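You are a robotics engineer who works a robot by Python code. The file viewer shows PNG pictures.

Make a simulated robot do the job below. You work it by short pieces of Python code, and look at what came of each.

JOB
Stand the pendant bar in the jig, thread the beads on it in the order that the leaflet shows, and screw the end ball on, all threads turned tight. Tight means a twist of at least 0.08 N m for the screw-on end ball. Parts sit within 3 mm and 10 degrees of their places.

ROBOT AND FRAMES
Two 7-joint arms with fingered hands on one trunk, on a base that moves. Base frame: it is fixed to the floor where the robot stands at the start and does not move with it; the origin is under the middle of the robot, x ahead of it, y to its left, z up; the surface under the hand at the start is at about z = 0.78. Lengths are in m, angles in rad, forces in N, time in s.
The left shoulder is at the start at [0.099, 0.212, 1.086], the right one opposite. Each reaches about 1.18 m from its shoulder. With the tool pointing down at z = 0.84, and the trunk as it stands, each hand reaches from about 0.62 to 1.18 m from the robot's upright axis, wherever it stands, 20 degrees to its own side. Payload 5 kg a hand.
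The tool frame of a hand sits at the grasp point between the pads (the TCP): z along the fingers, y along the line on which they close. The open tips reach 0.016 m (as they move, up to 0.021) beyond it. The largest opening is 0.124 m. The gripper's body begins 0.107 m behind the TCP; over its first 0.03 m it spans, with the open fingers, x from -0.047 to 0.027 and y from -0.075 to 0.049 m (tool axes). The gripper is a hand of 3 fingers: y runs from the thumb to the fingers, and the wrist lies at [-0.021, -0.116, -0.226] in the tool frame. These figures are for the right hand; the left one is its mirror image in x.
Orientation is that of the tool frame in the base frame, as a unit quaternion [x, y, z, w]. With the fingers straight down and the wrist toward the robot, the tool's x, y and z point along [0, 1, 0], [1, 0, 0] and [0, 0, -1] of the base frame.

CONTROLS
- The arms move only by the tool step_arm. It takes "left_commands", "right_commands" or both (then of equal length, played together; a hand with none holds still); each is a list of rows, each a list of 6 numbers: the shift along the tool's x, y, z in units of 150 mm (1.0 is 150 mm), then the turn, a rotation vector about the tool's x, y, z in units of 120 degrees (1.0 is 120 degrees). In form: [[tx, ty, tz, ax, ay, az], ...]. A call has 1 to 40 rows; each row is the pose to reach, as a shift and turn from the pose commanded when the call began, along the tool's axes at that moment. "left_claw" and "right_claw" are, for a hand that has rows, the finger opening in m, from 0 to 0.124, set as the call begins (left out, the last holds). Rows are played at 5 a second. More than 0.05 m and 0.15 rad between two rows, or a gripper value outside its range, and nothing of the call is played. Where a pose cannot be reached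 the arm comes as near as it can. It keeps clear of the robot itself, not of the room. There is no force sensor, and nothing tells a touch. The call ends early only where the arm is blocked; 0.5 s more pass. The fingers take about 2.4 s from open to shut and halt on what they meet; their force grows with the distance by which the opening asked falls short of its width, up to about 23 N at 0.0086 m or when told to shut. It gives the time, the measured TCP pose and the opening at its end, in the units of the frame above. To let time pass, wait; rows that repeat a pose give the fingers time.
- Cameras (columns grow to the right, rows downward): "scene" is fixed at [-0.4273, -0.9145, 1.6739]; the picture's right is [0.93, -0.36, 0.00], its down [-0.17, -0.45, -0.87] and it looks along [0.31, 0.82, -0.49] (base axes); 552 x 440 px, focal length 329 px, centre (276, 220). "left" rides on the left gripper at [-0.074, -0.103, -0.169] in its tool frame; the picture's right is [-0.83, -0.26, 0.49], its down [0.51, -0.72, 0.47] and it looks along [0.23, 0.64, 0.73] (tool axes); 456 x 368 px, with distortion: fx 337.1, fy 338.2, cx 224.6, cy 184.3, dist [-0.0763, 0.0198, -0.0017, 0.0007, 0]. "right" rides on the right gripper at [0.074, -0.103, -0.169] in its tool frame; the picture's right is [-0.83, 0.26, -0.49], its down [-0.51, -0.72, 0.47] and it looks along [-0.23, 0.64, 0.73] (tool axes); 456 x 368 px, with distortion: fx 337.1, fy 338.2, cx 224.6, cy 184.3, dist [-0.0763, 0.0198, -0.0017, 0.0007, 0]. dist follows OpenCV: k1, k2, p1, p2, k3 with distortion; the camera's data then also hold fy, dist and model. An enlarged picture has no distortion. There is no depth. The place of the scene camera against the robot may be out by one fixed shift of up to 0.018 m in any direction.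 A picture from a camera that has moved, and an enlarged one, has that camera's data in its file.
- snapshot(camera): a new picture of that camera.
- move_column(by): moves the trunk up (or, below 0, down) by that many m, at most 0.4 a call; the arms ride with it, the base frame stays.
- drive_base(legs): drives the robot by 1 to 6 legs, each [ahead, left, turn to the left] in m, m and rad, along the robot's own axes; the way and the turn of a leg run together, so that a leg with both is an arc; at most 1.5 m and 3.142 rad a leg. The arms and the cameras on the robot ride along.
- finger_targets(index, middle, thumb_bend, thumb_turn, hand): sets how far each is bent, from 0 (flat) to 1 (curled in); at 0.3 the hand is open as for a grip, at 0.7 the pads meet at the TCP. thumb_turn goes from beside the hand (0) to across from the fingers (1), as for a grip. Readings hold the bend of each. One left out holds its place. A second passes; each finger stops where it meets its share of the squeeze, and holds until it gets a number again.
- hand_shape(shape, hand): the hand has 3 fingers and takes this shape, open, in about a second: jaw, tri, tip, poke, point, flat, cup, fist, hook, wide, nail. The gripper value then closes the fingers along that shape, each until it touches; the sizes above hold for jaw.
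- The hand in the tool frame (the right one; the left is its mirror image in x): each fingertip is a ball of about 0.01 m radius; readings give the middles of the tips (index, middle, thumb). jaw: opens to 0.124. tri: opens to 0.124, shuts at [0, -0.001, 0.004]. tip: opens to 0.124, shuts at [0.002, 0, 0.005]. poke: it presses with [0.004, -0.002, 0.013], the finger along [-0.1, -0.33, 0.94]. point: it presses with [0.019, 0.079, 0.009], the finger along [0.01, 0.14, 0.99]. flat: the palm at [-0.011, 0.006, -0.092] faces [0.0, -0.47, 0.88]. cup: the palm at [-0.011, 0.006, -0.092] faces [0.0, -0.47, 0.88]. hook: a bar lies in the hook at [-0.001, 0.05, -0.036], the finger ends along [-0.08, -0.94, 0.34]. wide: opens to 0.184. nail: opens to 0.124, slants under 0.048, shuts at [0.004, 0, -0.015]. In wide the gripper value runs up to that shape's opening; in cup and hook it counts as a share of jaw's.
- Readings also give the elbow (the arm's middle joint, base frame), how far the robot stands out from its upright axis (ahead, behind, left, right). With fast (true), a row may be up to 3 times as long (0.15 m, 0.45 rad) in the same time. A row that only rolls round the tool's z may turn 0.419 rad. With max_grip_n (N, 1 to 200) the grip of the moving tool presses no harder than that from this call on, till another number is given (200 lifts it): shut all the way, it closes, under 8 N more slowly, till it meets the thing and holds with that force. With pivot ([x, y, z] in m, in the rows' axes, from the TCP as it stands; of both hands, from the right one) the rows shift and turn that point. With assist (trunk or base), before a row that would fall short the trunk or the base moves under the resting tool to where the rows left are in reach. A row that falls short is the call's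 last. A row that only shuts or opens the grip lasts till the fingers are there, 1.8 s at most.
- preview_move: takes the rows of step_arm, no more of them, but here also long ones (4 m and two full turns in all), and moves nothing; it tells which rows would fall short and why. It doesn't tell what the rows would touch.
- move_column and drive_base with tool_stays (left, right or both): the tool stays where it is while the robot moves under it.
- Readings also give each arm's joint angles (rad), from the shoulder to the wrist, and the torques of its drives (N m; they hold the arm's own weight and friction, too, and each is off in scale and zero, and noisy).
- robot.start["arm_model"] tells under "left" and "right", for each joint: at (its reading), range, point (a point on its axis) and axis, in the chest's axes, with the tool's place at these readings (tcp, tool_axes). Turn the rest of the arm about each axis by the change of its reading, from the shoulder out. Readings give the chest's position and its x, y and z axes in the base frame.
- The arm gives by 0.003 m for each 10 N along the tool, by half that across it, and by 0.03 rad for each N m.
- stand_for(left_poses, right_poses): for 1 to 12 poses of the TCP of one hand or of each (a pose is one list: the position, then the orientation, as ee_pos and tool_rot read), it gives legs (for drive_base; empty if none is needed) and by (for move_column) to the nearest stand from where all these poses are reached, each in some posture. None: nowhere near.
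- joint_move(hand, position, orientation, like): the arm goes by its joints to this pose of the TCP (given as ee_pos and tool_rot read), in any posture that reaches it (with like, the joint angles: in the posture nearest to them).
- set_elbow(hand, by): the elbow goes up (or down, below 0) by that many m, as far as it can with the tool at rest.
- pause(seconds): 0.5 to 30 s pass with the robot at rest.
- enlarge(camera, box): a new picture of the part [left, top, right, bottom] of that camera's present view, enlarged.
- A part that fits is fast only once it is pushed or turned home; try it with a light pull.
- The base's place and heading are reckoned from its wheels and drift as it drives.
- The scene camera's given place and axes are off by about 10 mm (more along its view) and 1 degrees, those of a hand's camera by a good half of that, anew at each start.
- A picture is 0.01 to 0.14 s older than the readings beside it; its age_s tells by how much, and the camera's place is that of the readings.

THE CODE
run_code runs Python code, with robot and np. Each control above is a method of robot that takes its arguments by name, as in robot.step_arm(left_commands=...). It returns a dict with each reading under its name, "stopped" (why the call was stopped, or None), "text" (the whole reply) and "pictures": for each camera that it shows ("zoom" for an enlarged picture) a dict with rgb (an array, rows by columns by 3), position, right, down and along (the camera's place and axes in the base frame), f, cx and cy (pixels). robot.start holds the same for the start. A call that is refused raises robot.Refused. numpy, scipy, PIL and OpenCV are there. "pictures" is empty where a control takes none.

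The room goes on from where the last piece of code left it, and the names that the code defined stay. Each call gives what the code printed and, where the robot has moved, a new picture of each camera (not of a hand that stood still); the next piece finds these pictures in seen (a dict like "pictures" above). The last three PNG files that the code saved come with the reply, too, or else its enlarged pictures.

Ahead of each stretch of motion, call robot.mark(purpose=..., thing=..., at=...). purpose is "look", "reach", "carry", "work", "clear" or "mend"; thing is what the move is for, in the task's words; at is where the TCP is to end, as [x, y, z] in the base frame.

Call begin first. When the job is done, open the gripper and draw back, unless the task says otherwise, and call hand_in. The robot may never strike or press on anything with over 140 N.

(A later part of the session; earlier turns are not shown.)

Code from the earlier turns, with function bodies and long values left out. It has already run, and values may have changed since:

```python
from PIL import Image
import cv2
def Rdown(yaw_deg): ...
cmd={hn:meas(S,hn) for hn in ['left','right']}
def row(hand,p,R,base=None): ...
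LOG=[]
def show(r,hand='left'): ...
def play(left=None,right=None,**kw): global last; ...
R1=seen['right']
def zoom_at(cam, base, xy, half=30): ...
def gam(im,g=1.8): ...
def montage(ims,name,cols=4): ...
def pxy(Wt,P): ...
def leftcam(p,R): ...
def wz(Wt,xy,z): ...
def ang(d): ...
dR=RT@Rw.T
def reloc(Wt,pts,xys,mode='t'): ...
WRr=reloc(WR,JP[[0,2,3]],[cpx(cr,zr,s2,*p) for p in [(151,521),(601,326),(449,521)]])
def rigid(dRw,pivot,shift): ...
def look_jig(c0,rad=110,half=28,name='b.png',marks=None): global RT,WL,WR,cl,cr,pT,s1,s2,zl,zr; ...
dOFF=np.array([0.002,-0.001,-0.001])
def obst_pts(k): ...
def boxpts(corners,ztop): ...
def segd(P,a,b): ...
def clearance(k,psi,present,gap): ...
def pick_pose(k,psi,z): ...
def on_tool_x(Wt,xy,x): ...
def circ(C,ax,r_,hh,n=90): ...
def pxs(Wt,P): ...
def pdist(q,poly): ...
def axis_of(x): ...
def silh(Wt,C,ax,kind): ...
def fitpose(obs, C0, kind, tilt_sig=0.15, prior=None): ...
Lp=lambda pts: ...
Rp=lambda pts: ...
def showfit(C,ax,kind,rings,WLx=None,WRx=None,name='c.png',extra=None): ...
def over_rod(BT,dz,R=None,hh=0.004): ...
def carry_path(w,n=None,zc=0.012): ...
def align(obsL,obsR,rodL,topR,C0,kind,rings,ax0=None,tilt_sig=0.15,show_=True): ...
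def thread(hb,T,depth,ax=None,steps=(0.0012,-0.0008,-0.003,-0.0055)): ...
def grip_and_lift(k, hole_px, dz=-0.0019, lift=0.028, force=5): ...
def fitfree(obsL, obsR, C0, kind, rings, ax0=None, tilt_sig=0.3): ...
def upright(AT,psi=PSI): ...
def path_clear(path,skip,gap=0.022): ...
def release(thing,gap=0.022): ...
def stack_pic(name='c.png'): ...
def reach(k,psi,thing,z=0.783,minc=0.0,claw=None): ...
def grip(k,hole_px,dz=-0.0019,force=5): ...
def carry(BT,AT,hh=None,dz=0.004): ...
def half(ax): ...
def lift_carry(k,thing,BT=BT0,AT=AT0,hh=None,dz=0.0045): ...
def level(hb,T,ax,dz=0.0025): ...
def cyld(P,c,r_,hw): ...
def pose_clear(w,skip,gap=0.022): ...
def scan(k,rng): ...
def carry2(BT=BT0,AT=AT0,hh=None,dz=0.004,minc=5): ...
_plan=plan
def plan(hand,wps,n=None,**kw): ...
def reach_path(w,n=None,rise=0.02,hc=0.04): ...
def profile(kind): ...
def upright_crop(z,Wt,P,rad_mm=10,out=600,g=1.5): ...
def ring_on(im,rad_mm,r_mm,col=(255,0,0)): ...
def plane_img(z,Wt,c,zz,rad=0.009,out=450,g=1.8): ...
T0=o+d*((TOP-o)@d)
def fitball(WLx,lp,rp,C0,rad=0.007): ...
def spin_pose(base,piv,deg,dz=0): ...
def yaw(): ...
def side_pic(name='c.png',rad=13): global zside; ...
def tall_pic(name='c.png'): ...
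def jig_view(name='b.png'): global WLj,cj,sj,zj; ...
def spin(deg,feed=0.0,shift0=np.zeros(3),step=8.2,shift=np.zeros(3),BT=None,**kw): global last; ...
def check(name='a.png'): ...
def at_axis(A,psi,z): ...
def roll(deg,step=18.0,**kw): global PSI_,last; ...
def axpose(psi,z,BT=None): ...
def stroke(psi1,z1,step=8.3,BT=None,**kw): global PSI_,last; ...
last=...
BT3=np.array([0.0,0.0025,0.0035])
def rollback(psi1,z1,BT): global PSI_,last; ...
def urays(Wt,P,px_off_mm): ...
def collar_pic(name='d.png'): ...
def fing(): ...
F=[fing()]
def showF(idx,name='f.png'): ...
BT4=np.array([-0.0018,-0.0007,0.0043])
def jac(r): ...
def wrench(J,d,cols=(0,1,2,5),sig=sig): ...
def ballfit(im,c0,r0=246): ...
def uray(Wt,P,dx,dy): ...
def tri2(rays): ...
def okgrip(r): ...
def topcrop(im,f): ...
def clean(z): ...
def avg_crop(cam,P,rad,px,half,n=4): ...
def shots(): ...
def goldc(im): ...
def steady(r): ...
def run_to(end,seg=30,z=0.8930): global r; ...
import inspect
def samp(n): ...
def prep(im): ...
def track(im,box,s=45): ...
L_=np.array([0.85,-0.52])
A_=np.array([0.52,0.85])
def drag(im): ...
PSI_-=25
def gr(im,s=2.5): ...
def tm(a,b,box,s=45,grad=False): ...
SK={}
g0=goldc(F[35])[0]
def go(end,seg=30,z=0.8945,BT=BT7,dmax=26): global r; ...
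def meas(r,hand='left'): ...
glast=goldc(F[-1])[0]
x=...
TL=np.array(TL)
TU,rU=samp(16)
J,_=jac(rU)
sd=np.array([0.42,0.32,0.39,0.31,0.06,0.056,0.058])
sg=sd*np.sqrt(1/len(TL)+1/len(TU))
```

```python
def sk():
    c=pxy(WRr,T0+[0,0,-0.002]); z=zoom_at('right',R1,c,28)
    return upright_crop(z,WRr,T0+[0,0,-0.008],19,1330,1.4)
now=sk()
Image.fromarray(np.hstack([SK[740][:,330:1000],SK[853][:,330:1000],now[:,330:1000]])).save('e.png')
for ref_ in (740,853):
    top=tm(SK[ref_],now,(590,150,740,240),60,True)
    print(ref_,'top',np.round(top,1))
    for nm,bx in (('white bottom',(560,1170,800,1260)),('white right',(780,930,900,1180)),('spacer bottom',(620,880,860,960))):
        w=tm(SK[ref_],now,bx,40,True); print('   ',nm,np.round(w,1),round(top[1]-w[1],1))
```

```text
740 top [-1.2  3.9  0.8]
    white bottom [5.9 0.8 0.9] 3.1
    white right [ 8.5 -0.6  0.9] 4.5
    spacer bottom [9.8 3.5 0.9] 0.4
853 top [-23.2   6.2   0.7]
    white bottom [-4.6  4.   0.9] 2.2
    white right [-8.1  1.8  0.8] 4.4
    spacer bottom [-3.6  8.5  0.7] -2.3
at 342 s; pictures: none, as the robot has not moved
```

View /workdir/runs/start0/e.png

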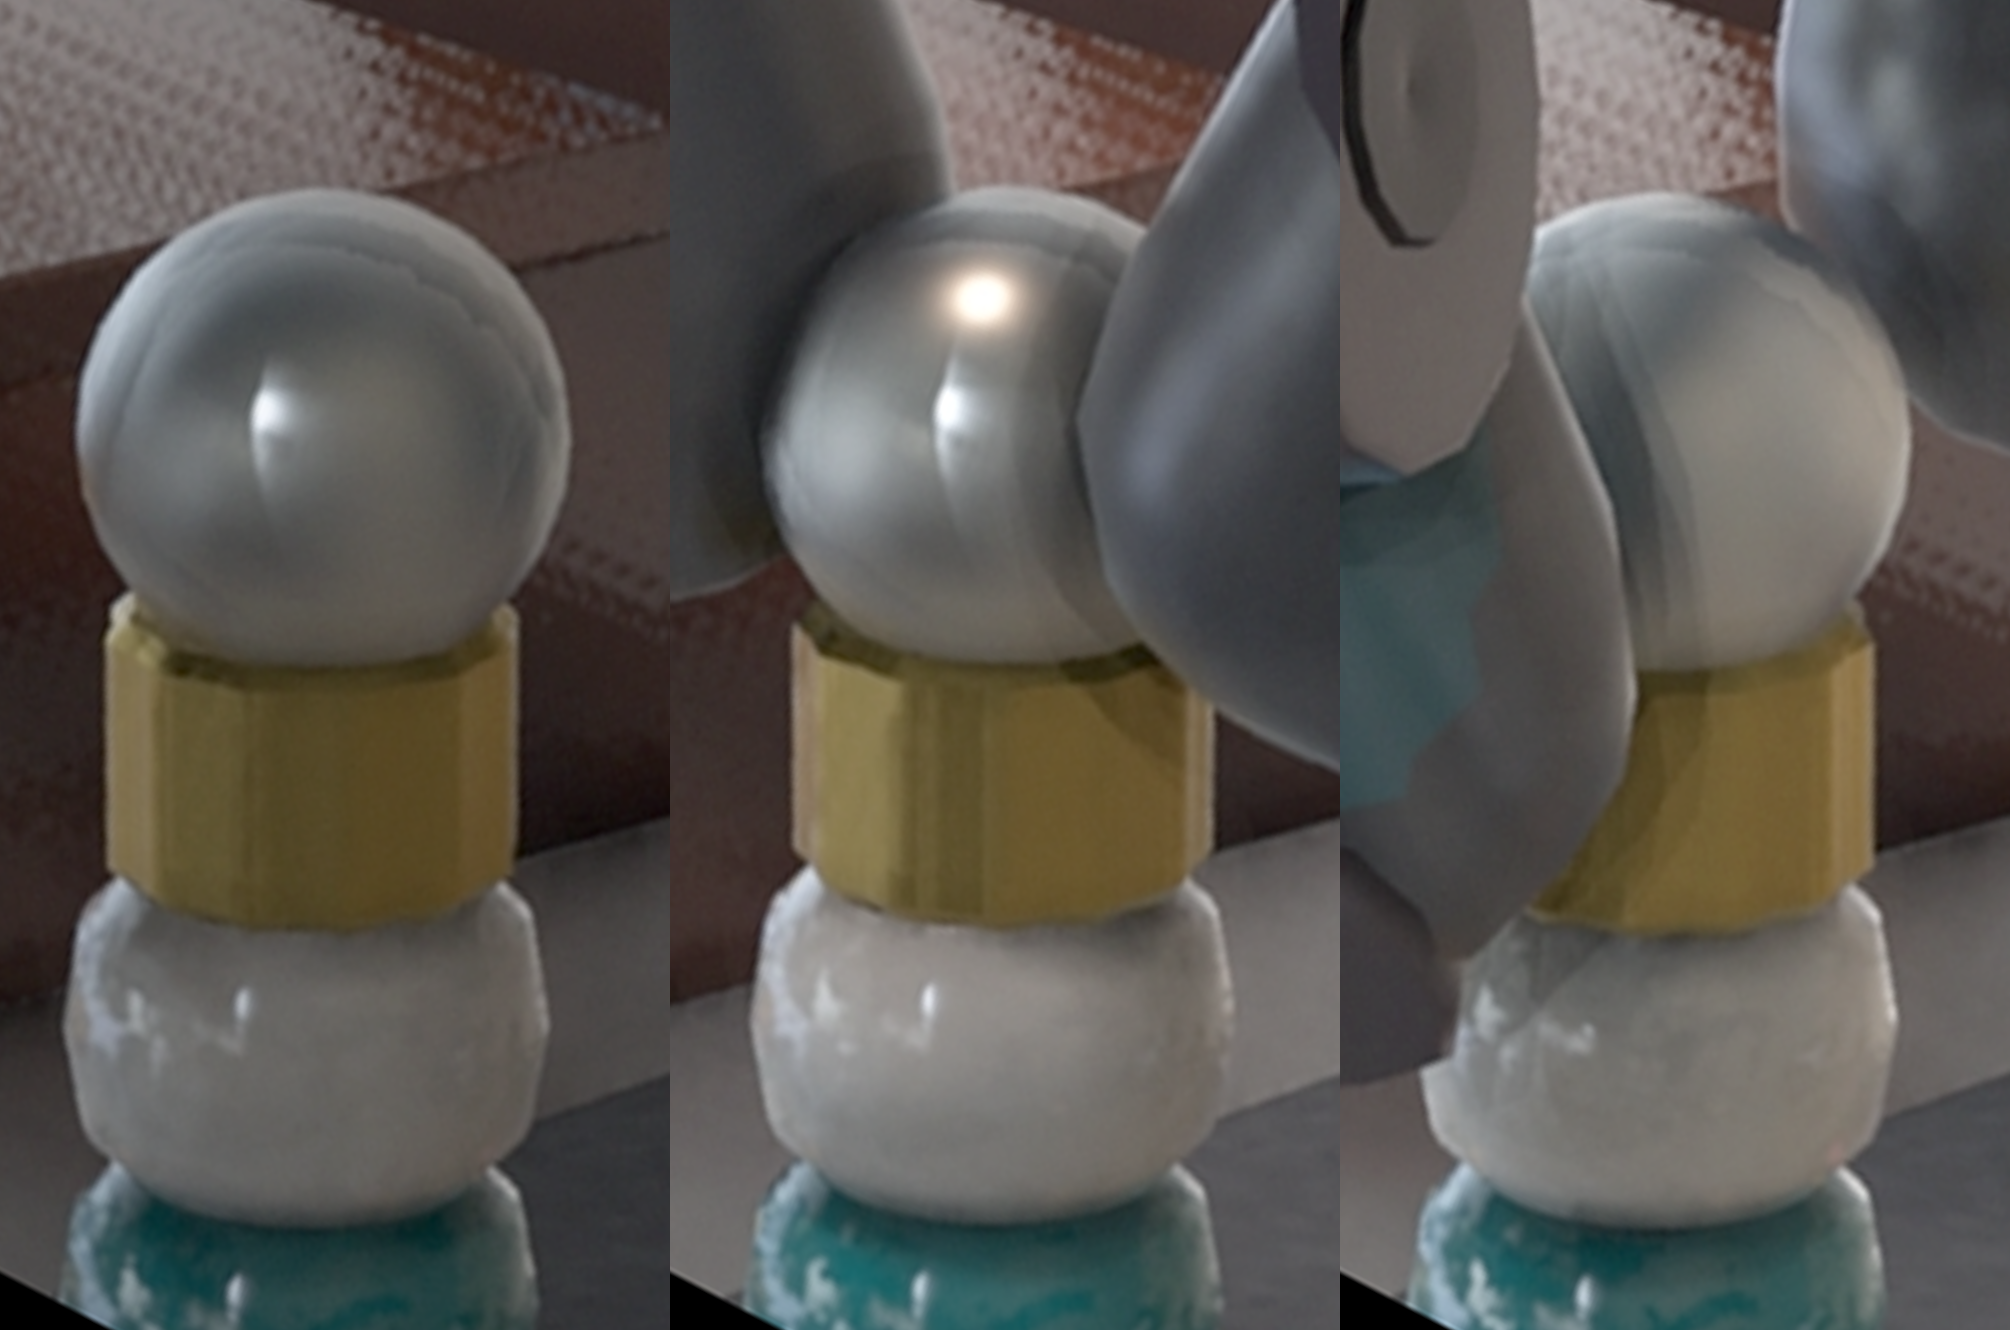

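```python
ims=[]
for n in (445,450,509,532,552,565,611,718):
    im=cv2.resize(SK[n],(500,500),interpolation=cv2.INTER_AREA).copy(); cv2.putText(im,str(n),(5,25),0,0.9,(255,255,0),2); ims.append(im)
montage(ims,'e.png',4)
ims=[]
for i in (0,1,2,3,4,5,6,8,9,15,16,31):
    im=cv2.resize(gam(F[i],1.9),None,fx=1.05,fy=1.05).copy(); cv2.putText(im,str(i),(5,25),0,0.9,(255,255,0),2); ims.append(im)
montage(ims,'g.png',4)
for x in LOG[-46:]:
    if 'left_fingertips' in x: print(x.get('clock'),x['left_ee_pos'],x['left_finger_gap'],x['left_shape'],x['left_fingertips'],x['left_joint torques'][4:])
```

```text
141.0 [0.6213, 0.0082, 0.887] 0.0061 nail [[-0.0072, 0.0115, -0.014], [0.0121, -0.0045, -0.0678], [-0.0032, -0.0158, -0.0175]] [-1.01, 0.69, 0.28]
142.2 [0.6201, 0.0083, 0.8819] 0.0061 nail [[-0.0072, 0.0115, -0.014], [0.0121, -0.0045, -0.0678], [-0.0032, -0.0158, -0.0175]] [-1.08, 0.69, 0.24]
149.3 [0.6149, 0.0042, 0.8799] 0.0077 nail [[-0.006, 0.0115, -0.0135], [0.0127, -0.0036, -0.069], [-0.0026, -0.0179, -0.0155]] [0.76, -0.62, 0.17]
154.3 [0.6143, 0.0076, 0.8769] 0.0271 nail [[-0.0056, 0.0221, -0.0141], [0.0136, -0.0037, -0.0575], [-0.003, -0.0242, -0.017]] [-0.73, -1.01, 0.09]
156.0 [0.6142, 0.0076, 0.8769] 0.0076 nail [[-0.0063, 0.0115, -0.015], [0.0132, -0.0046, -0.0641], [-0.0031, -0.0167, -0.0172]] [-0.64, -1.03, 0.17]
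164.9 [0.6124, 0.0035, 0.8778] 0.0325 nail [[-0.0044, 0.0261, -0.0133], [0.0126, -0.0052, -0.0569], [-0.0029, -0.027, -0.0157]] [0.83, -0.73, 0.32]
172.6 [0.6148, 0.0036, 0.8926] 0.0323 tri [[-0.0118, 0.0245, 0.0053], [0.0122, 0.0256, 0.0046], [0.0001, -0.0269, 0.003]] [-0.73, -0.82, 0.29]
174.3 [0.6149, 0.0037, 0.8926] 0.0023 tri [[-0.012, 0.01, 0.0056], [0.0115, 0.0115, 0.0051], [0.0003, -0.012, 0.0028]] [-0.65, -0.97, 0.22]
184.0 [0.619, 0.0062, 0.893] 0.0334 tri [[-0.0117, 0.0271, 0.0058], [0.0134, 0.0275, 0.0048], [-0.0004, -0.0278, 0.0039]] [0.85, -0.8, 0.32]
190.0 [0.615, 0.0028, 0.8929] 0.0024 tri [[-0.012, 0.0067, 0.0043], [0.0131, 0.0109, 0.0054], [0.0001, -0.0133, 0.0033]] [-0.43, -1.07, 0.24]
194.4 [0.605, 0.0107, 0.8921] 0.0 tri [[-0.0119, 0.0011, 0.0027], [0.0135, 0.0042, 0.0026], [0.0011, 0.0005, -0.0006]] [-0.89, 0.67, 0.24]
196.0 [0.5949, 0.0163, 0.9247] 0.0 tri [[-0.0119, 0.0006, 0.0024], [0.0131, 0.003, 0.0026], [0.0011, 0.0005, -0.0006]] [-1.21, 0.69, 0.29]
200.8 [0.6145, 0.0059, 0.8928] 0.0281 tip [[-0.0022, 0.024, 0.0048], [0.0125, -0.0039, -0.0567], [0.0005, -0.0255, 0.0028]] [-0.81, -0.93, 0.24]
202.1 [0.6149, 0.0058, 0.8925] 0.0108 tip [[-0.0028, 0.0133, 0.0044], [0.0137, -0.0042, -0.0595], [-0.0002, -0.0152, 0.0033]] [-0.78, -0.97, 0.29]
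209.9 [0.6183, 0.0054, 0.8905] 0.0281 tip [[-0.001, 0.0246, 0.0048], [0.0115, -0.0039, -0.0577], [0.0005, -0.0253, 0.0043]] [0.37, 1.13, 0.31]
213.8 [0.6171, 0.0063, 0.8949] 0.0052 tip [[-0.0088, 0.0016, 0.0017], [0.0115, -0.005, -0.0647], [0.0072, -0.0019, -0.0008]] [-0.24, -0.22, 0.15]
216.8 [0.6171, 0.0075, 0.8895] 0.0302 tip [[-0.0004, 0.0261, 0.0055], [0.0135, -0.0043, -0.0577], [0.0003, -0.0268, 0.0043]] [-1.25, -0.01, 0.15]
217.9 [0.619, 0.0073, 0.8919] 0.0211 tip [[-0.0019, 0.0172, 0.004], [0.0135, -0.0043, -0.0577], [0.0002, -0.0179, 0.0029]] [-1.22, 0.15, 0.27]
219.2 [0.6166, 0.0067, 0.8952] 0.0115 tip [[-0.0045, 0.009, 0.0041], [0.0129, -0.0044, -0.0628], [-0.0003, -0.0113, 0.0015]] [-1.18, 0.07, 0.32]
220.7 [0.6171, 0.0075, 0.8919] 0.0244 tip [[-0.0019, 0.0225, 0.0052], [0.0128, -0.0052, -0.057], [-0.0002, -0.0231, 0.0024]] [-1.16, 0.03, 0.3]
222.0 [0.6172, 0.0076, 0.8917] 0.009 tip [[-0.003, 0.0134, 0.0042], [0.0135, -0.005, -0.0607], [0.0004, -0.0179, 0.0037]] [-1.43, 0.14, 0.28]
226.6 [0.6148, -0.0092, 0.8868] 0.0003 tip [[-0.0042, 0.0038, 0.0038], [0.0127, -0.0021, -0.0714], [-0.0002, -0.0087, 0.0033]] [-0.98, 0.98, 0.3]
228.9 [0.6046, -0.0018, 0.897] 0.039 tip [[-0.0011, 0.0296, 0.0045], [0.0134, -0.0035, -0.0566], [0.0002, -0.0311, 0.0039]] [-0.71, 0.97, 0.18]
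230.3 [0.6229, 0.0198, 0.897] 0.0303 tip [[-0.0007, 0.024, 0.0044], [0.0134, -0.0035, -0.0566], [-0.0003, -0.0258, 0.0039]] [-0.85, 0.95, 0.29]
231.8 [0.6226, 0.0198, 0.8969] 0.0118 tip [[-0.0032, 0.0147, 0.0045], [0.0138, -0.0052, -0.0599], [0.0001, -0.0157, 0.0031]] [-1.01, 1.01, 0.22]
233.3 [0.6187, 0.0059, 0.8974] 0.0106 tip [[-0.0032, 0.0147, 0.0045], [0.0131, -0.0048, -0.0628], [0.0002, -0.0149, 0.0028]] [-0.94, 1.0, 0.27]
234.6 [0.6191, 0.0078, 0.8942] 0.0107 tip [[-0.0032, 0.0147, 0.0045], [0.0131, -0.0048, -0.0628], [0.0002, -0.0149, 0.0028]] [-0.64, 0.72, 0.2]
235.3 [0.6189, 0.0078, 0.8943] 0.0087 tip [[-0.0033, 0.0141, 0.0051], [0.0135, -0.0039, -0.0678], [0.0002, -0.0141, 0.0037]] [-0.58, 0.69, 0.18]
235.8 [0.619, 0.0077, 0.8941] 0.0088 tip [[-0.0033, 0.0141, 0.0051], [0.0127, -0.0033, -0.0705], [0.0001, -0.014, 0.0033]] [-0.48, 0.69, 0.11]
238.6 [0.6184, 0.0054, 0.8904] 0.0274 tip [[-0.0016, 0.0235, 0.0049], [0.0127, -0.004, -0.0577], [0.0003, -0.024, 0.0032]] [-0.45, 1.2, 0.17]
239.0 [0.619, 0.0074, 0.8937] 0.027 tip [[-0.0016, 0.0235, 0.0049], [0.0129, -0.004, -0.0581], [0.0003, -0.024, 0.0032]] [-0.35, 1.22, 0.21]
240.3 [0.6192, 0.0074, 0.8935] 0.0109 tip [[-0.0034, 0.0126, 0.0041], [0.0122, -0.0042, -0.0609], [0.0004, -0.0167, 0.0029]] [-0.52, 1.34, 0.27]
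241.1 [0.6192, 0.0074, 0.8933] 0.0073 tip [[-0.0032, 0.0123, 0.0052], [0.0119, -0.0046, -0.0692], [0.0001, -0.016, 0.0032]] [-0.32, 0.71, 0.24]
255.7 [0.6175, 0.0033, 0.8896] 0.0269 tip [[-0.0006, 0.0244, 0.0052], [0.0117, -0.0034, -0.0586], [-0.0001, -0.0249, 0.004]] [1.09, 0.66, 0.3]
261.9 [0.6182, 0.0062, 0.8948] 0.0275 tip [[-0.0006, 0.0244, 0.0052], [0.0119, -0.004, -0.0568], [-0.0001, -0.0249, 0.004]] [1.09, 0.52, 0.31]
263.4 [0.6181, 0.0061, 0.8953] 0.0047 tip [[-0.0034, 0.0117, 0.0067], [0.0122, -0.0038, -0.0632], [0.0, -0.0172, 0.0036]] [0.99, 0.62, 0.17]
264.1 [0.618, 0.006, 0.8949] 0.0058 tip [[-0.0035, 0.0108, 0.0053], [0.0117, -0.0035, -0.0689], [0.0002, -0.0161, 0.0036]] [0.7, 0.46, 0.14]
281.9 [0.6147, 0.0077, 0.8915] 0.0304 tip [[-0.0008, 0.0246, 0.0051], [0.0138, -0.0037, -0.0572], [0.0, -0.0262, 0.0035]] [0.68, -0.92, 0.3]
291.4 [0.6152, 0.0071, 0.8941] 0.006 tip [[-0.0029, 0.0116, 0.0059], [0.0129, -0.0041, -0.0614], [-0.0005, -0.0182, 0.0045]] [-0.49, -0.81, 0.19]
292.1 [0.6152, 0.0073, 0.8938] 0.0066 tip [[-0.0033, 0.0111, 0.0057], [0.0118, -0.0037, -0.0691], [0.0007, -0.0167, 0.0032]] [-0.54, -0.81, 0.21]
296.5 [0.6174, 0.0082, 0.8915] 0.0306 tip [[-0.0021, 0.0251, 0.0054], [0.0133, -0.0046, -0.057], [0.0002, -0.0262, 0.0045]] [-1.21, -0.15, 0.24]
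298.4 [0.6179, 0.0081, 0.8931] 0.0109 tip [[-0.0031, 0.0146, 0.0059], [0.0131, -0.0048, -0.0646], [0.0002, -0.0149, 0.003]] [-1.34, -0.15, 0.15]
300.4 [0.6154, 0.0077, 0.8955] 0.0204 tip [[-0.002, 0.0203, 0.0045], [0.0128, -0.0039, -0.058], [0.0004, -0.0213, 0.0044]] [-1.16, -0.04, 0.33]
301.7 [0.6154, 0.0078, 0.8955] 0.0074 tip [[-0.0033, 0.0137, 0.0058], [0.0135, -0.0037, -0.062], [0.0007, -0.0154, 0.0038]] [-1.21, 0.03, 0.3]
302.6 [0.6156, 0.0078, 0.8952] 0.0073 tip [[-0.0041, 0.0132, 0.0059], [0.0136, -0.0031, -0.0703], [0.0001, -0.0136, 0.0038]] [-0.85, 0.17, 0.2]
334.3 [0.6197, 0.0053, 0.8941] 0.029 tip [[-0.0002, 0.0248, 0.0045], [0.0133, -0.0045, -0.0577], [0.0001, -0.0257, 0.004]] [1.24, 0.19, 0.33]
at 342 s; pictures: e.png, g.png
```

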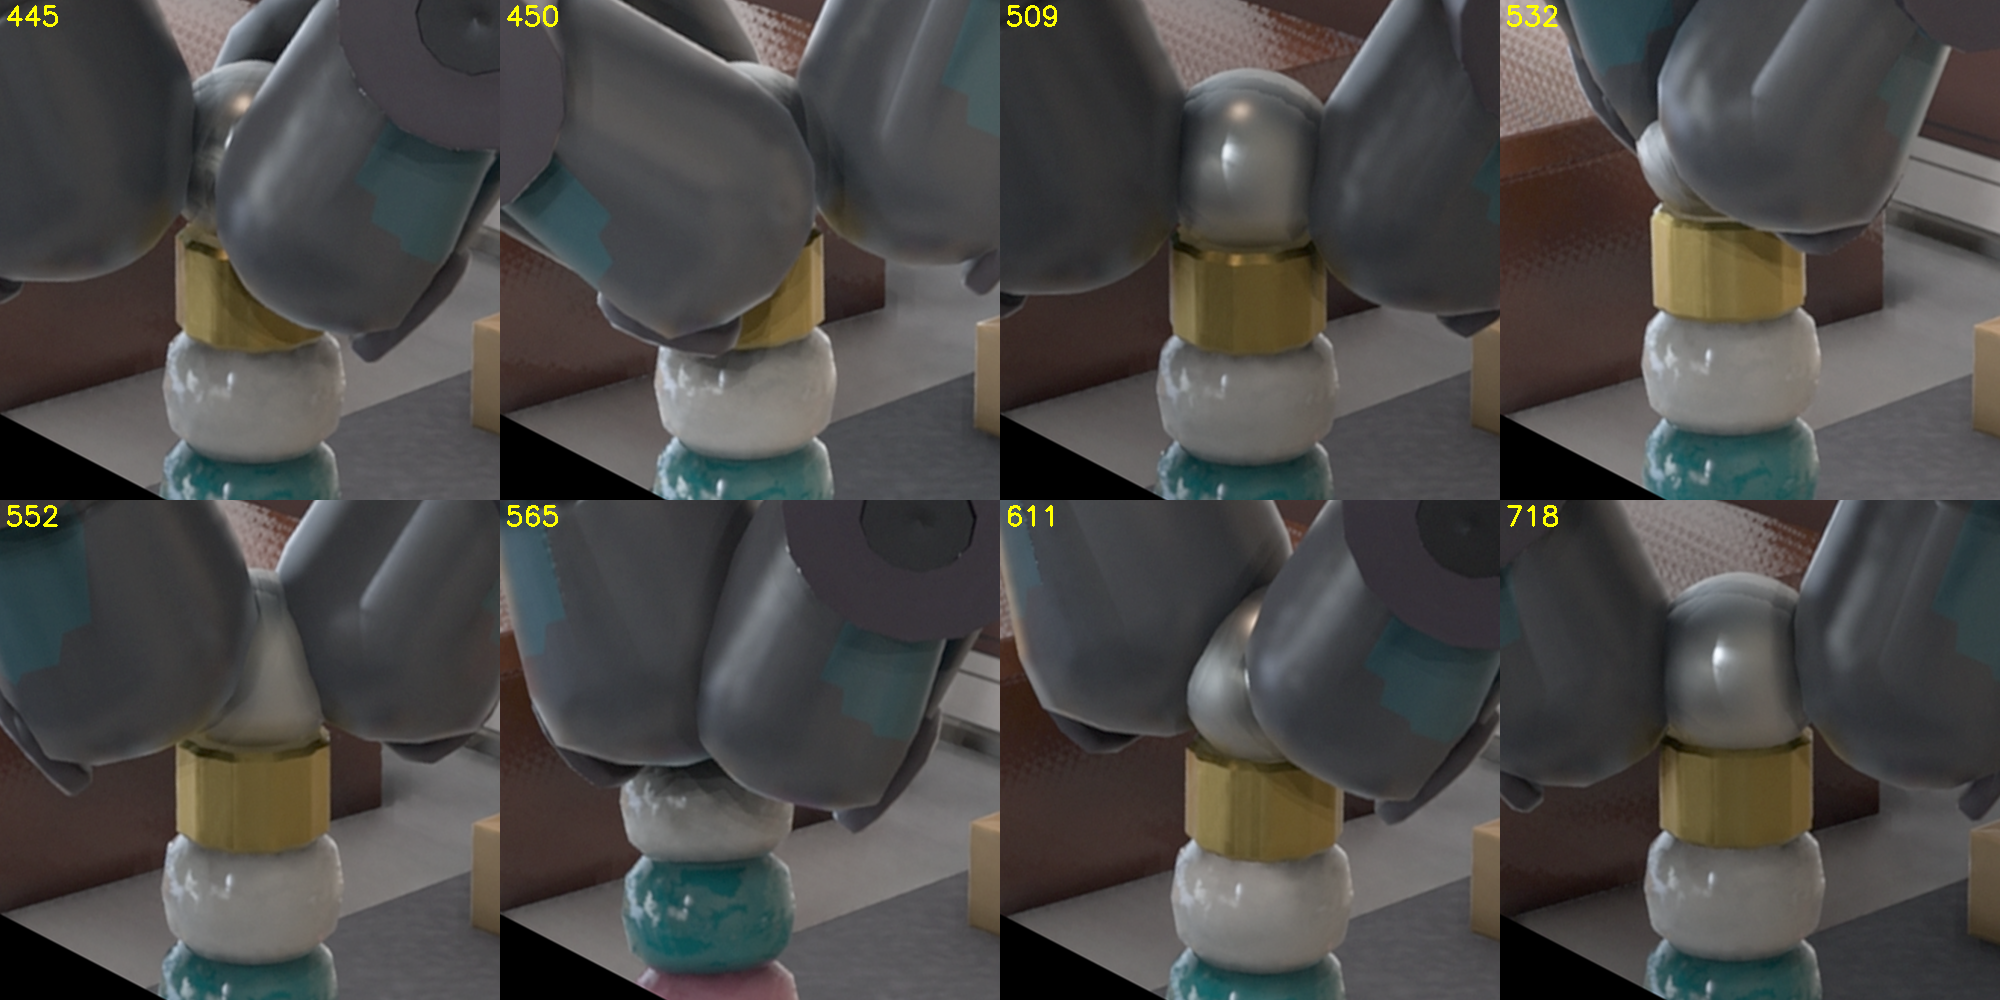

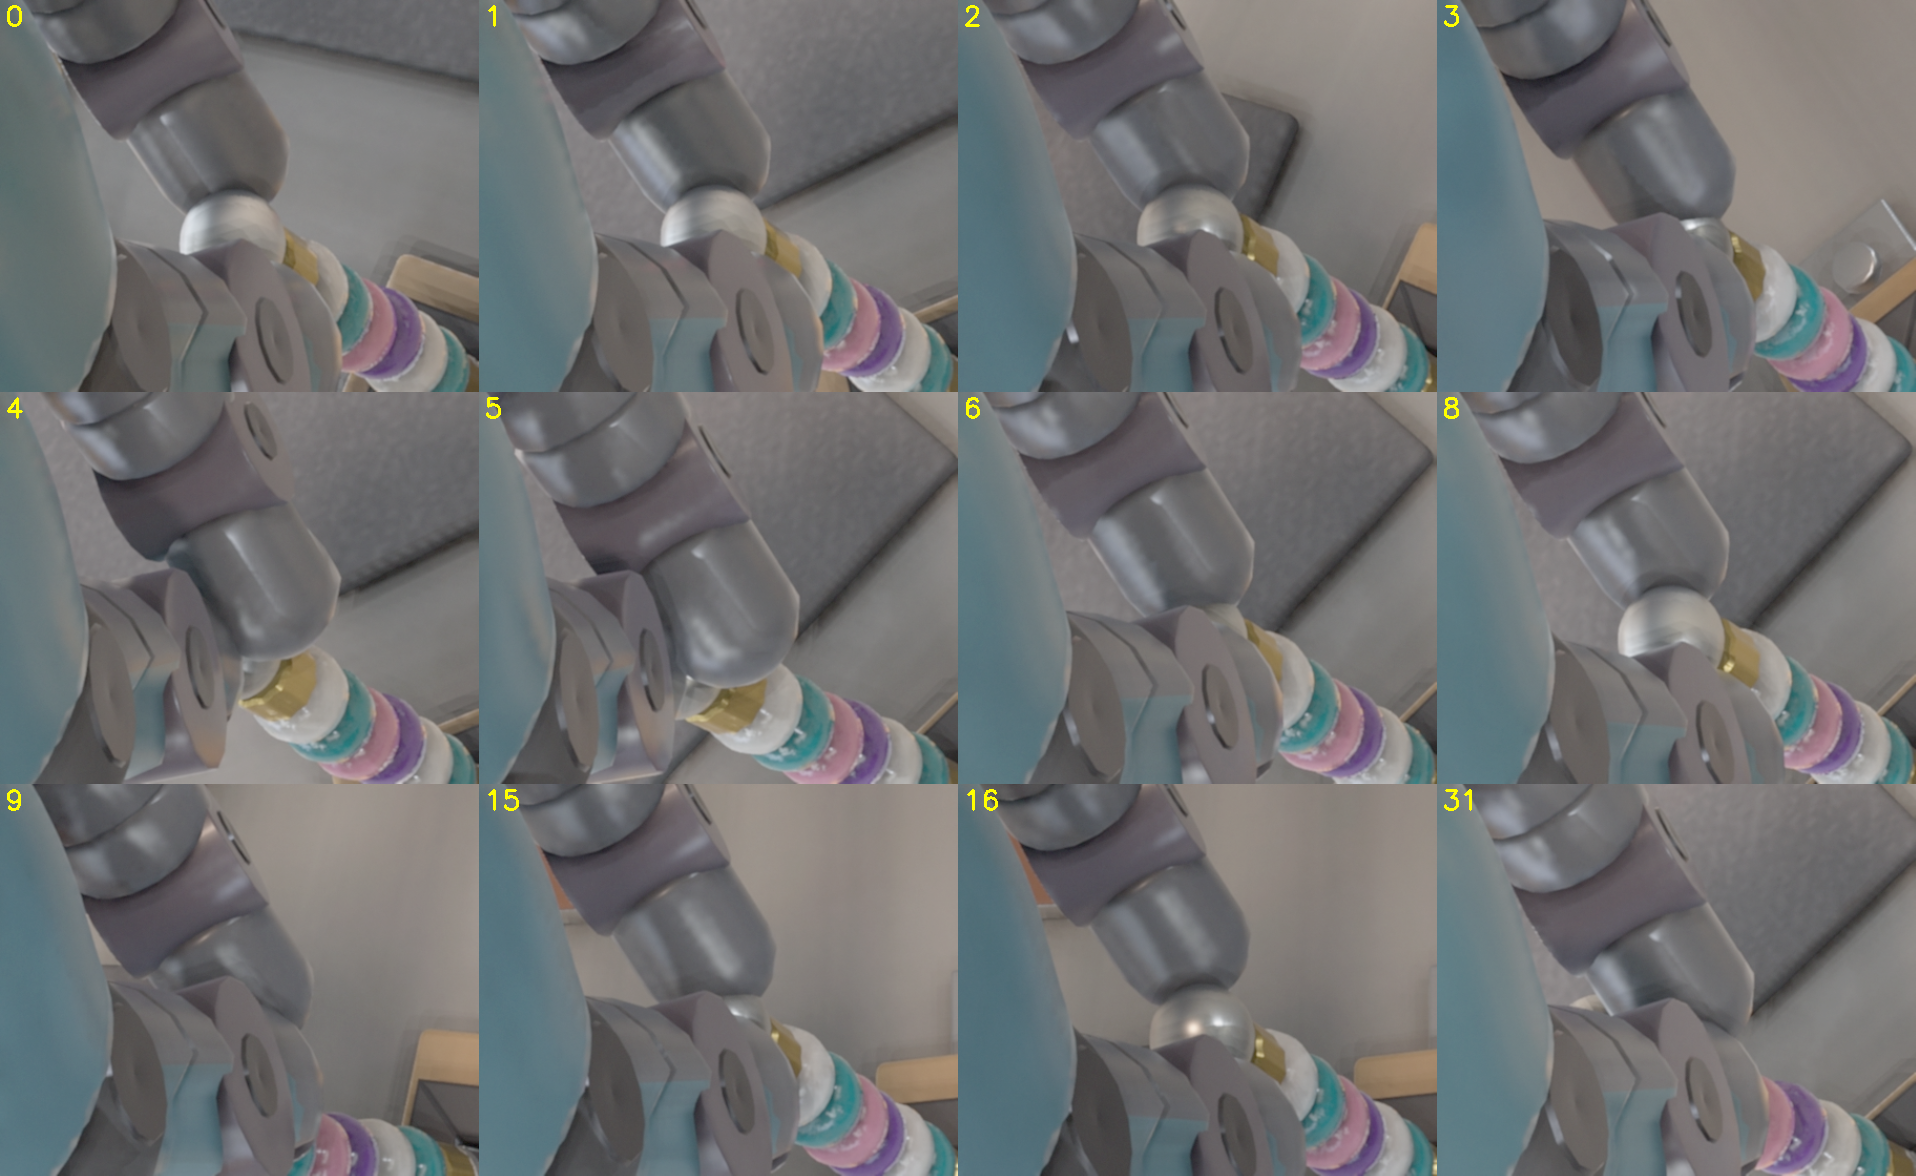

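```python
import linecache
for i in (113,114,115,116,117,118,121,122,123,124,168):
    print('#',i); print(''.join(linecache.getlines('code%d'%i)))
print(BT3,BT4,cmd['left'],PSI_,yaw(),meas(rU))
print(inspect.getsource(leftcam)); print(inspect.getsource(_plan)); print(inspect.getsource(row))
```

```text
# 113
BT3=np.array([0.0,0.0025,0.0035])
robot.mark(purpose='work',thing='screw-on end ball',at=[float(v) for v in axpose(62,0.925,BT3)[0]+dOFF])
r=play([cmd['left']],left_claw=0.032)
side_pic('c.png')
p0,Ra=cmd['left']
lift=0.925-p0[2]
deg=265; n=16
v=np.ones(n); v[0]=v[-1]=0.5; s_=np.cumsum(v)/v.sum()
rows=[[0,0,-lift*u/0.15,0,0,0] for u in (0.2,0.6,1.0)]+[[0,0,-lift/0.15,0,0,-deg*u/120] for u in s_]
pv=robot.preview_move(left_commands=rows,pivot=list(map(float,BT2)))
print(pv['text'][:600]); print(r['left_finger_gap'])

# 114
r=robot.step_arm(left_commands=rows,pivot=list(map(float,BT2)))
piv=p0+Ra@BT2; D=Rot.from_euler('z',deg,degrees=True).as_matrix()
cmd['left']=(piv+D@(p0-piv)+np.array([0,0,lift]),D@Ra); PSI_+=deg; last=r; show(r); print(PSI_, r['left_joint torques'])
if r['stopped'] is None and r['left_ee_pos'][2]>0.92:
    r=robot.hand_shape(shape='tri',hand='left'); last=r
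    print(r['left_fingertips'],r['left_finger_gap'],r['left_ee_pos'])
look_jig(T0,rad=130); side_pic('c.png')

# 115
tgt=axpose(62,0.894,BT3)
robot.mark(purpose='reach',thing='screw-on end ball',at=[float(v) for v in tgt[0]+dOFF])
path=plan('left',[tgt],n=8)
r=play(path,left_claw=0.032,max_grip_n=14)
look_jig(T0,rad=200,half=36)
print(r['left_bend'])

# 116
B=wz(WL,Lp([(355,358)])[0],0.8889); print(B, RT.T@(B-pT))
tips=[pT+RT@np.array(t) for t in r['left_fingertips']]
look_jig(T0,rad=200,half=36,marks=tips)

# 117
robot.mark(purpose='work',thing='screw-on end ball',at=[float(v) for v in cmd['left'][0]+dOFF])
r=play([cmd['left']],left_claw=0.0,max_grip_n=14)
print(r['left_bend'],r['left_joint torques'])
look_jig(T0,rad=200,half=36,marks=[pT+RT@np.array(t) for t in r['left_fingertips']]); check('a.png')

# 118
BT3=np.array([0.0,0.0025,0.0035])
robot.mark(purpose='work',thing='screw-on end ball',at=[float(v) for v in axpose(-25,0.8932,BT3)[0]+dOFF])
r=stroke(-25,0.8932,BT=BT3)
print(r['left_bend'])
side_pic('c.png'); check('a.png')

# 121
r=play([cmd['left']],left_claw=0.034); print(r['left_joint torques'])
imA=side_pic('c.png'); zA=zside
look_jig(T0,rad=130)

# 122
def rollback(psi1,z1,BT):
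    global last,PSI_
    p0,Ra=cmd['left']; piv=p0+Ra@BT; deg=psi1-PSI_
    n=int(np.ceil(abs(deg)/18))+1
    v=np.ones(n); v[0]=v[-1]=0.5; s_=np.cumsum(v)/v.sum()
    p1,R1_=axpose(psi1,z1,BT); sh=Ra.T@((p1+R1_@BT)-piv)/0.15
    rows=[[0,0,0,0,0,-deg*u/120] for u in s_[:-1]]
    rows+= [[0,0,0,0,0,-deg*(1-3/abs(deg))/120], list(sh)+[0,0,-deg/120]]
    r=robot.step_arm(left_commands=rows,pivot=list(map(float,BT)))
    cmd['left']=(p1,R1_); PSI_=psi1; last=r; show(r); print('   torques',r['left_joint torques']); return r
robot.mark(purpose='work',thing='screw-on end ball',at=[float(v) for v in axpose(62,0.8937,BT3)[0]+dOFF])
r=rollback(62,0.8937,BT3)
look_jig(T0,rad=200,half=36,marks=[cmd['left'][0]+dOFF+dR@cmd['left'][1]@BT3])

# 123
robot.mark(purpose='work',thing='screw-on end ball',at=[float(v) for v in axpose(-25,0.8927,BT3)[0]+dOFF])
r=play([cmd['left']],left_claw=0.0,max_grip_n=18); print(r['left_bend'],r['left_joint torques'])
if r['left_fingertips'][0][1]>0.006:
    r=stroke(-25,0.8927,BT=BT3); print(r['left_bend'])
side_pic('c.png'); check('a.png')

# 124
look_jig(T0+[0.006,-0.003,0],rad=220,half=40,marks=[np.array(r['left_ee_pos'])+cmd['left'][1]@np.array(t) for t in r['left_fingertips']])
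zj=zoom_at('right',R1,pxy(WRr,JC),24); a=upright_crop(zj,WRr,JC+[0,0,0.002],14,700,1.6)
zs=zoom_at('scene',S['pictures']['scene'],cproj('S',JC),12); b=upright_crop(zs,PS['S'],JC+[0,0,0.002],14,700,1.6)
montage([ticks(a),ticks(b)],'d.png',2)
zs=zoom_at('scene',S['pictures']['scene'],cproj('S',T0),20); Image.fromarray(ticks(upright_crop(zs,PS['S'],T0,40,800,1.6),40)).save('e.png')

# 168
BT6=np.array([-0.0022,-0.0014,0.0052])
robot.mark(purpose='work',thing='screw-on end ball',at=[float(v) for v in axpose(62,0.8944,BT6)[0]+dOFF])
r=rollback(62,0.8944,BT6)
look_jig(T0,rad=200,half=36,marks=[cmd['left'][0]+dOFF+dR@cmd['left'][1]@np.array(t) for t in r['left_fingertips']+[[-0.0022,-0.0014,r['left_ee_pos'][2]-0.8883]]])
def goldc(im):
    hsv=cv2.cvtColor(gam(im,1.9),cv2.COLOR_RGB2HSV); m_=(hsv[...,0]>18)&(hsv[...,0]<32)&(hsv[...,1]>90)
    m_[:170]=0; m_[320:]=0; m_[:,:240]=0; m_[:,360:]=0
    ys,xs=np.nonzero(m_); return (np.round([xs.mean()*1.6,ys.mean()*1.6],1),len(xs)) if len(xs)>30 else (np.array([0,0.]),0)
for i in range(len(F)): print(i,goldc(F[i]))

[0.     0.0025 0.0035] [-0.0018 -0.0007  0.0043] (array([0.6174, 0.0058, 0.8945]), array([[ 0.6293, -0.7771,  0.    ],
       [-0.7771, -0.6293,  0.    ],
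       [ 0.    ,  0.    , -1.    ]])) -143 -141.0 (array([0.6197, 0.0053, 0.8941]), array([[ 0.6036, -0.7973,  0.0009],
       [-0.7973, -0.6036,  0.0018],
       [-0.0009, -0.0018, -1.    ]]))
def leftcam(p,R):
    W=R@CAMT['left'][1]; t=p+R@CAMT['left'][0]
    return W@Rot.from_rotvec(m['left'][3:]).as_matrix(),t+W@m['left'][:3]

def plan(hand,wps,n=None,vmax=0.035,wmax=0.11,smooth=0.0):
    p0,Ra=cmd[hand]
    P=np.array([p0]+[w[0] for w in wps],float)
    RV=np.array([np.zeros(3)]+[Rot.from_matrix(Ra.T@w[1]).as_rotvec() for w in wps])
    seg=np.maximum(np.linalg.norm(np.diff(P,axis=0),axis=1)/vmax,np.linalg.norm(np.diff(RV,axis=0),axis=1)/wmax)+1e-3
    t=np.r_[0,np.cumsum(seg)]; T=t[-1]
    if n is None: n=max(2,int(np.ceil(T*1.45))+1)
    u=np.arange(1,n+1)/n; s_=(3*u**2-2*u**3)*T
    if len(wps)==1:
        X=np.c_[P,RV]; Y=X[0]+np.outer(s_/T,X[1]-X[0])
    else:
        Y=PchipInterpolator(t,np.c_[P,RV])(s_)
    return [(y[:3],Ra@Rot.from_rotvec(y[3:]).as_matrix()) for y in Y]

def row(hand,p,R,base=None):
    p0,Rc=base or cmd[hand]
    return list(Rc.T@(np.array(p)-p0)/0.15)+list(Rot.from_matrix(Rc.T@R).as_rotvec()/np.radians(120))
at 342 s; pictures: none, as the robot has not moved
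```

```python
R0=np.array([[0,1,0],[1,0,0],[0,0,-1.]]); assert np.allclose(Rdown(2)[0,:2],[-0.0349,0.9994],atol=1e-3),Rdown(2)
cmd['left']=(cmd['left'][0],Rdown(-143))
BT8=np.array([0.0004,0.0022,0.005])
pa,Ra=cmd['left']; lift=0.925-pa[2]
robot.mark(purpose='reach',thing='screw-on end ball',at=[float(v) for v in axpose(0,0.8938,BT8)[0]])
deg=123; rows=[[0,0,-lift*u/0.15,0,0,-a_/120] for u,a_ in ((0.2,3),(0.6,10),(1.0,18))]+[[0,0,-lift/0.15,0,0,-a_/120] for a_ in (34,54,74,94,112,123)]
r=robot.step_arm(left_commands=rows)
cmd['left']=(pa+np.array([0,0,lift]),Rdown(-143+deg)); PSI_=-143+deg; last=r; show(r)
if r['stopped'] is None and r['left_ee_pos'][2]>0.92:
    r=robot.hand_shape(shape='tri',hand='left'); last=r
    print(r['left_fingertips'],r['left_finger_gap'],r['left_ee_pos'])
now2=sk(); Image.fromarray(np.hstack([SK[740][:,330:1000],now2[:,330:1000]])).save('e.png')
def sink(im,ref_=740):
    top=tm(SK[ref_],im,(560,150,740,250),60,True); wb=tm(SK[ref_],im,(480,950,780,1100),60,True); w2=tm(SK[ref_],im,(500,1150,800,1290),60,True)
    print('   top',np.round(top,1),'white',np.round(wb,1),np.round(w2,1),'sink px',round(top[1]-wb[1],1),round(top[1]-w2[1],1))
sink(now2)
```

```text
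t 345.1 stopped None left pos [0.6185 0.0053 0.9257] err mm [ 1.1 -0.5  0.7] rot err deg [-0.16  0.03  0.05] gap 0.029 elbow [0.463, 0.5051, 1.1984]
   q [2.555, 0.724, -1.756, 2.29, 1.166, -1.229, 1.333] tips [[-0.0002, 0.0248, 0.0045], [0.0126, -0.0049, -0.0564], [0.0001, -0.0257, 0.004]]
[[-0.0121, 0.0677, 0.0051], [0.0133, 0.0628, 0.004], [0.0002, -0.0697, 0.0033]] 0.113 [0.6186, 0.0052, 0.9254]
   top [0.9 1.5 0.9] white [ 7.8 -0.9  0.9] [ 8.  -2.1  0.9] sink px 2.4 3.6
at 346 s; pictures: scene, left, e.png
```

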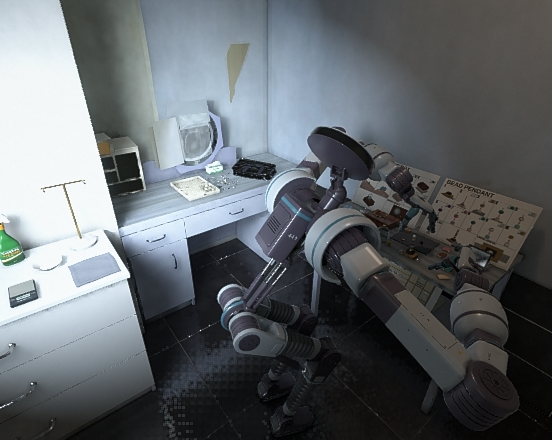

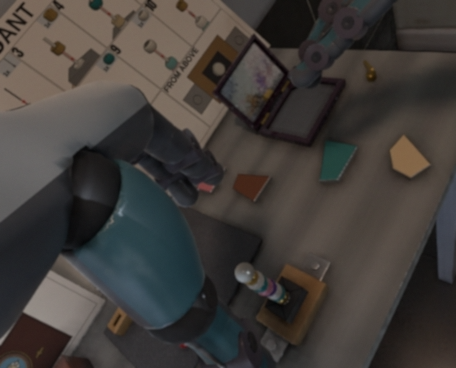

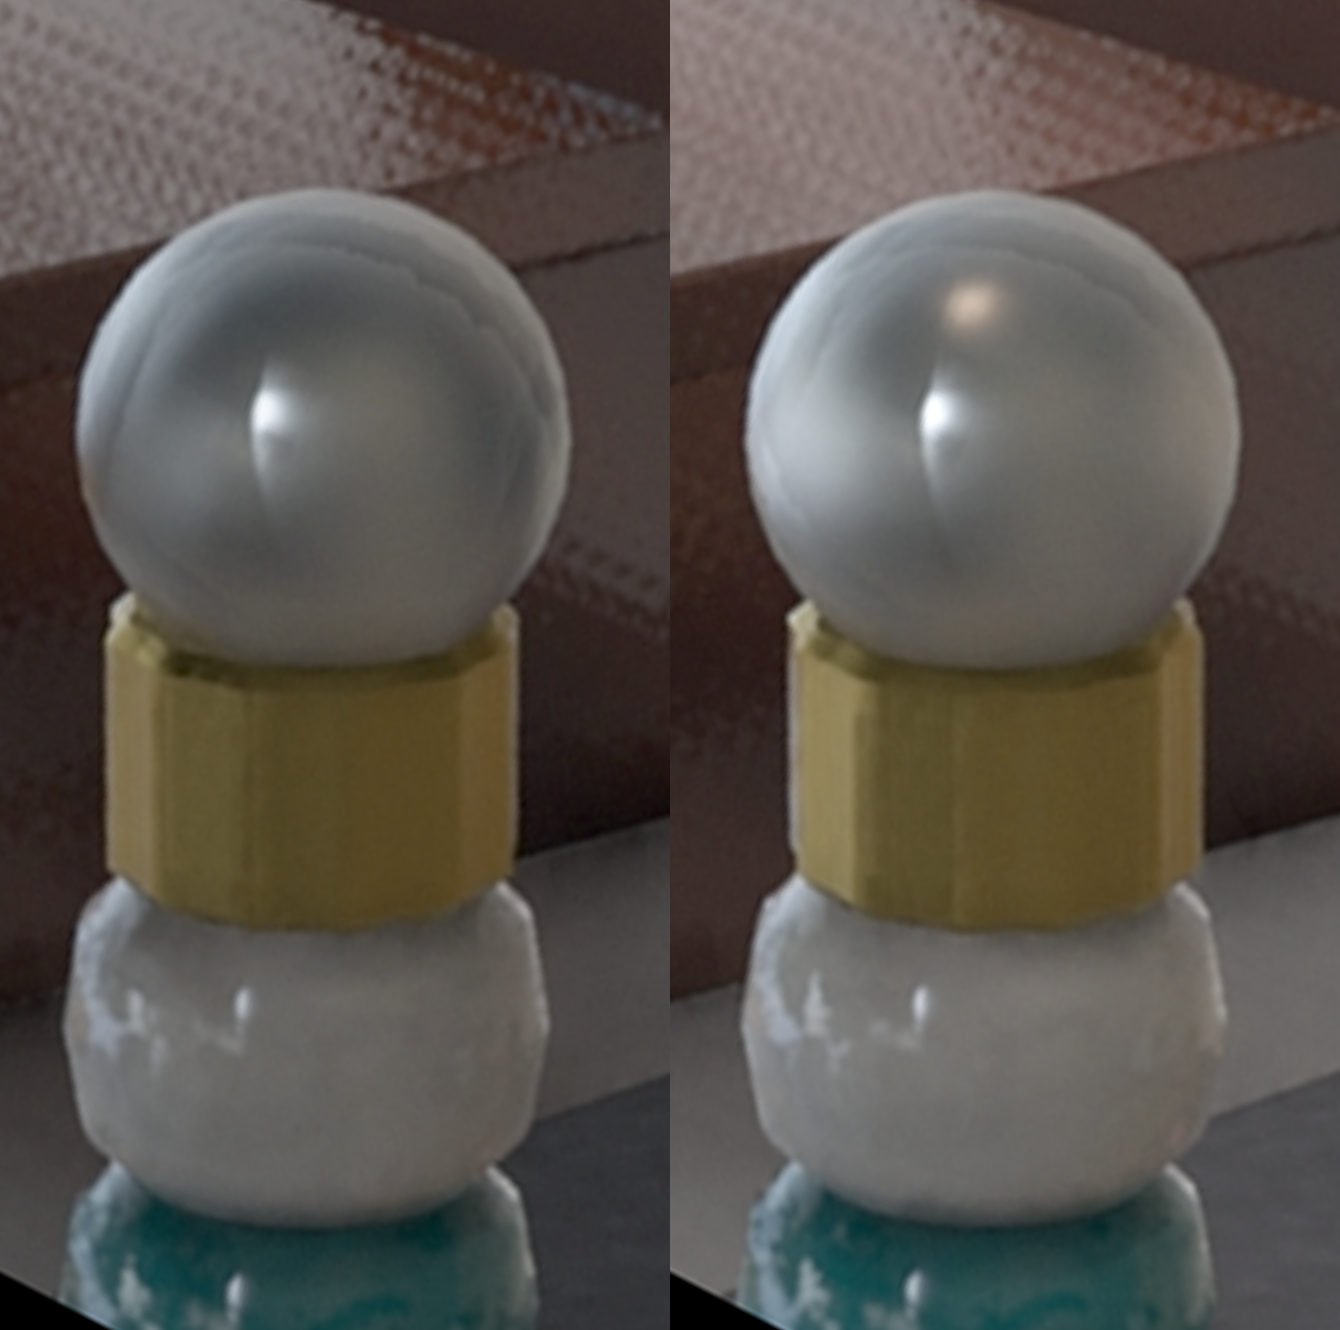

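```python
tgt=axpose(0,0.8938,BT8)
robot.mark(purpose='reach',thing='screw-on end ball',at=[float(v) for v in tgt[0]])
r=play(plan('left',[tgt],n=8),left_claw=0.030,max_grip_n=4); PSI_=0
F.append(fing()); showF([35,-1],'f.png')
look_jig(T0,rad=200,half=36,marks=[cmd['left'][0]+dOFF+dR@cmd['left'][1]@np.array(t) for t in r['left_fingertips']])
side_pic('c.png')
print(r['left_joint torques'])
```

```text
t 348.3 stopped None left pos [0.6148 0.0045 0.8936] err mm [ 1.9 -0.9 -0.2] rot err deg [ 0.08 -0.24 -0.16] gap 0.0339 elbow [0.4867, 0.4615, 1.2004]
   q [2.562, 0.62, -1.799, 2.309, 1.112, -1.449, 1.744] tips [[-0.0121, 0.0275, 0.005], [0.0132, 0.0247, 0.004], [0.0007, -0.0261, 0.0032]]
[34.05, -3.35, 14.23, -2.44, -1.47, 0.24, 0.19]
at 348 s; pictures: scene, left, f.png, b.png, c.png
```

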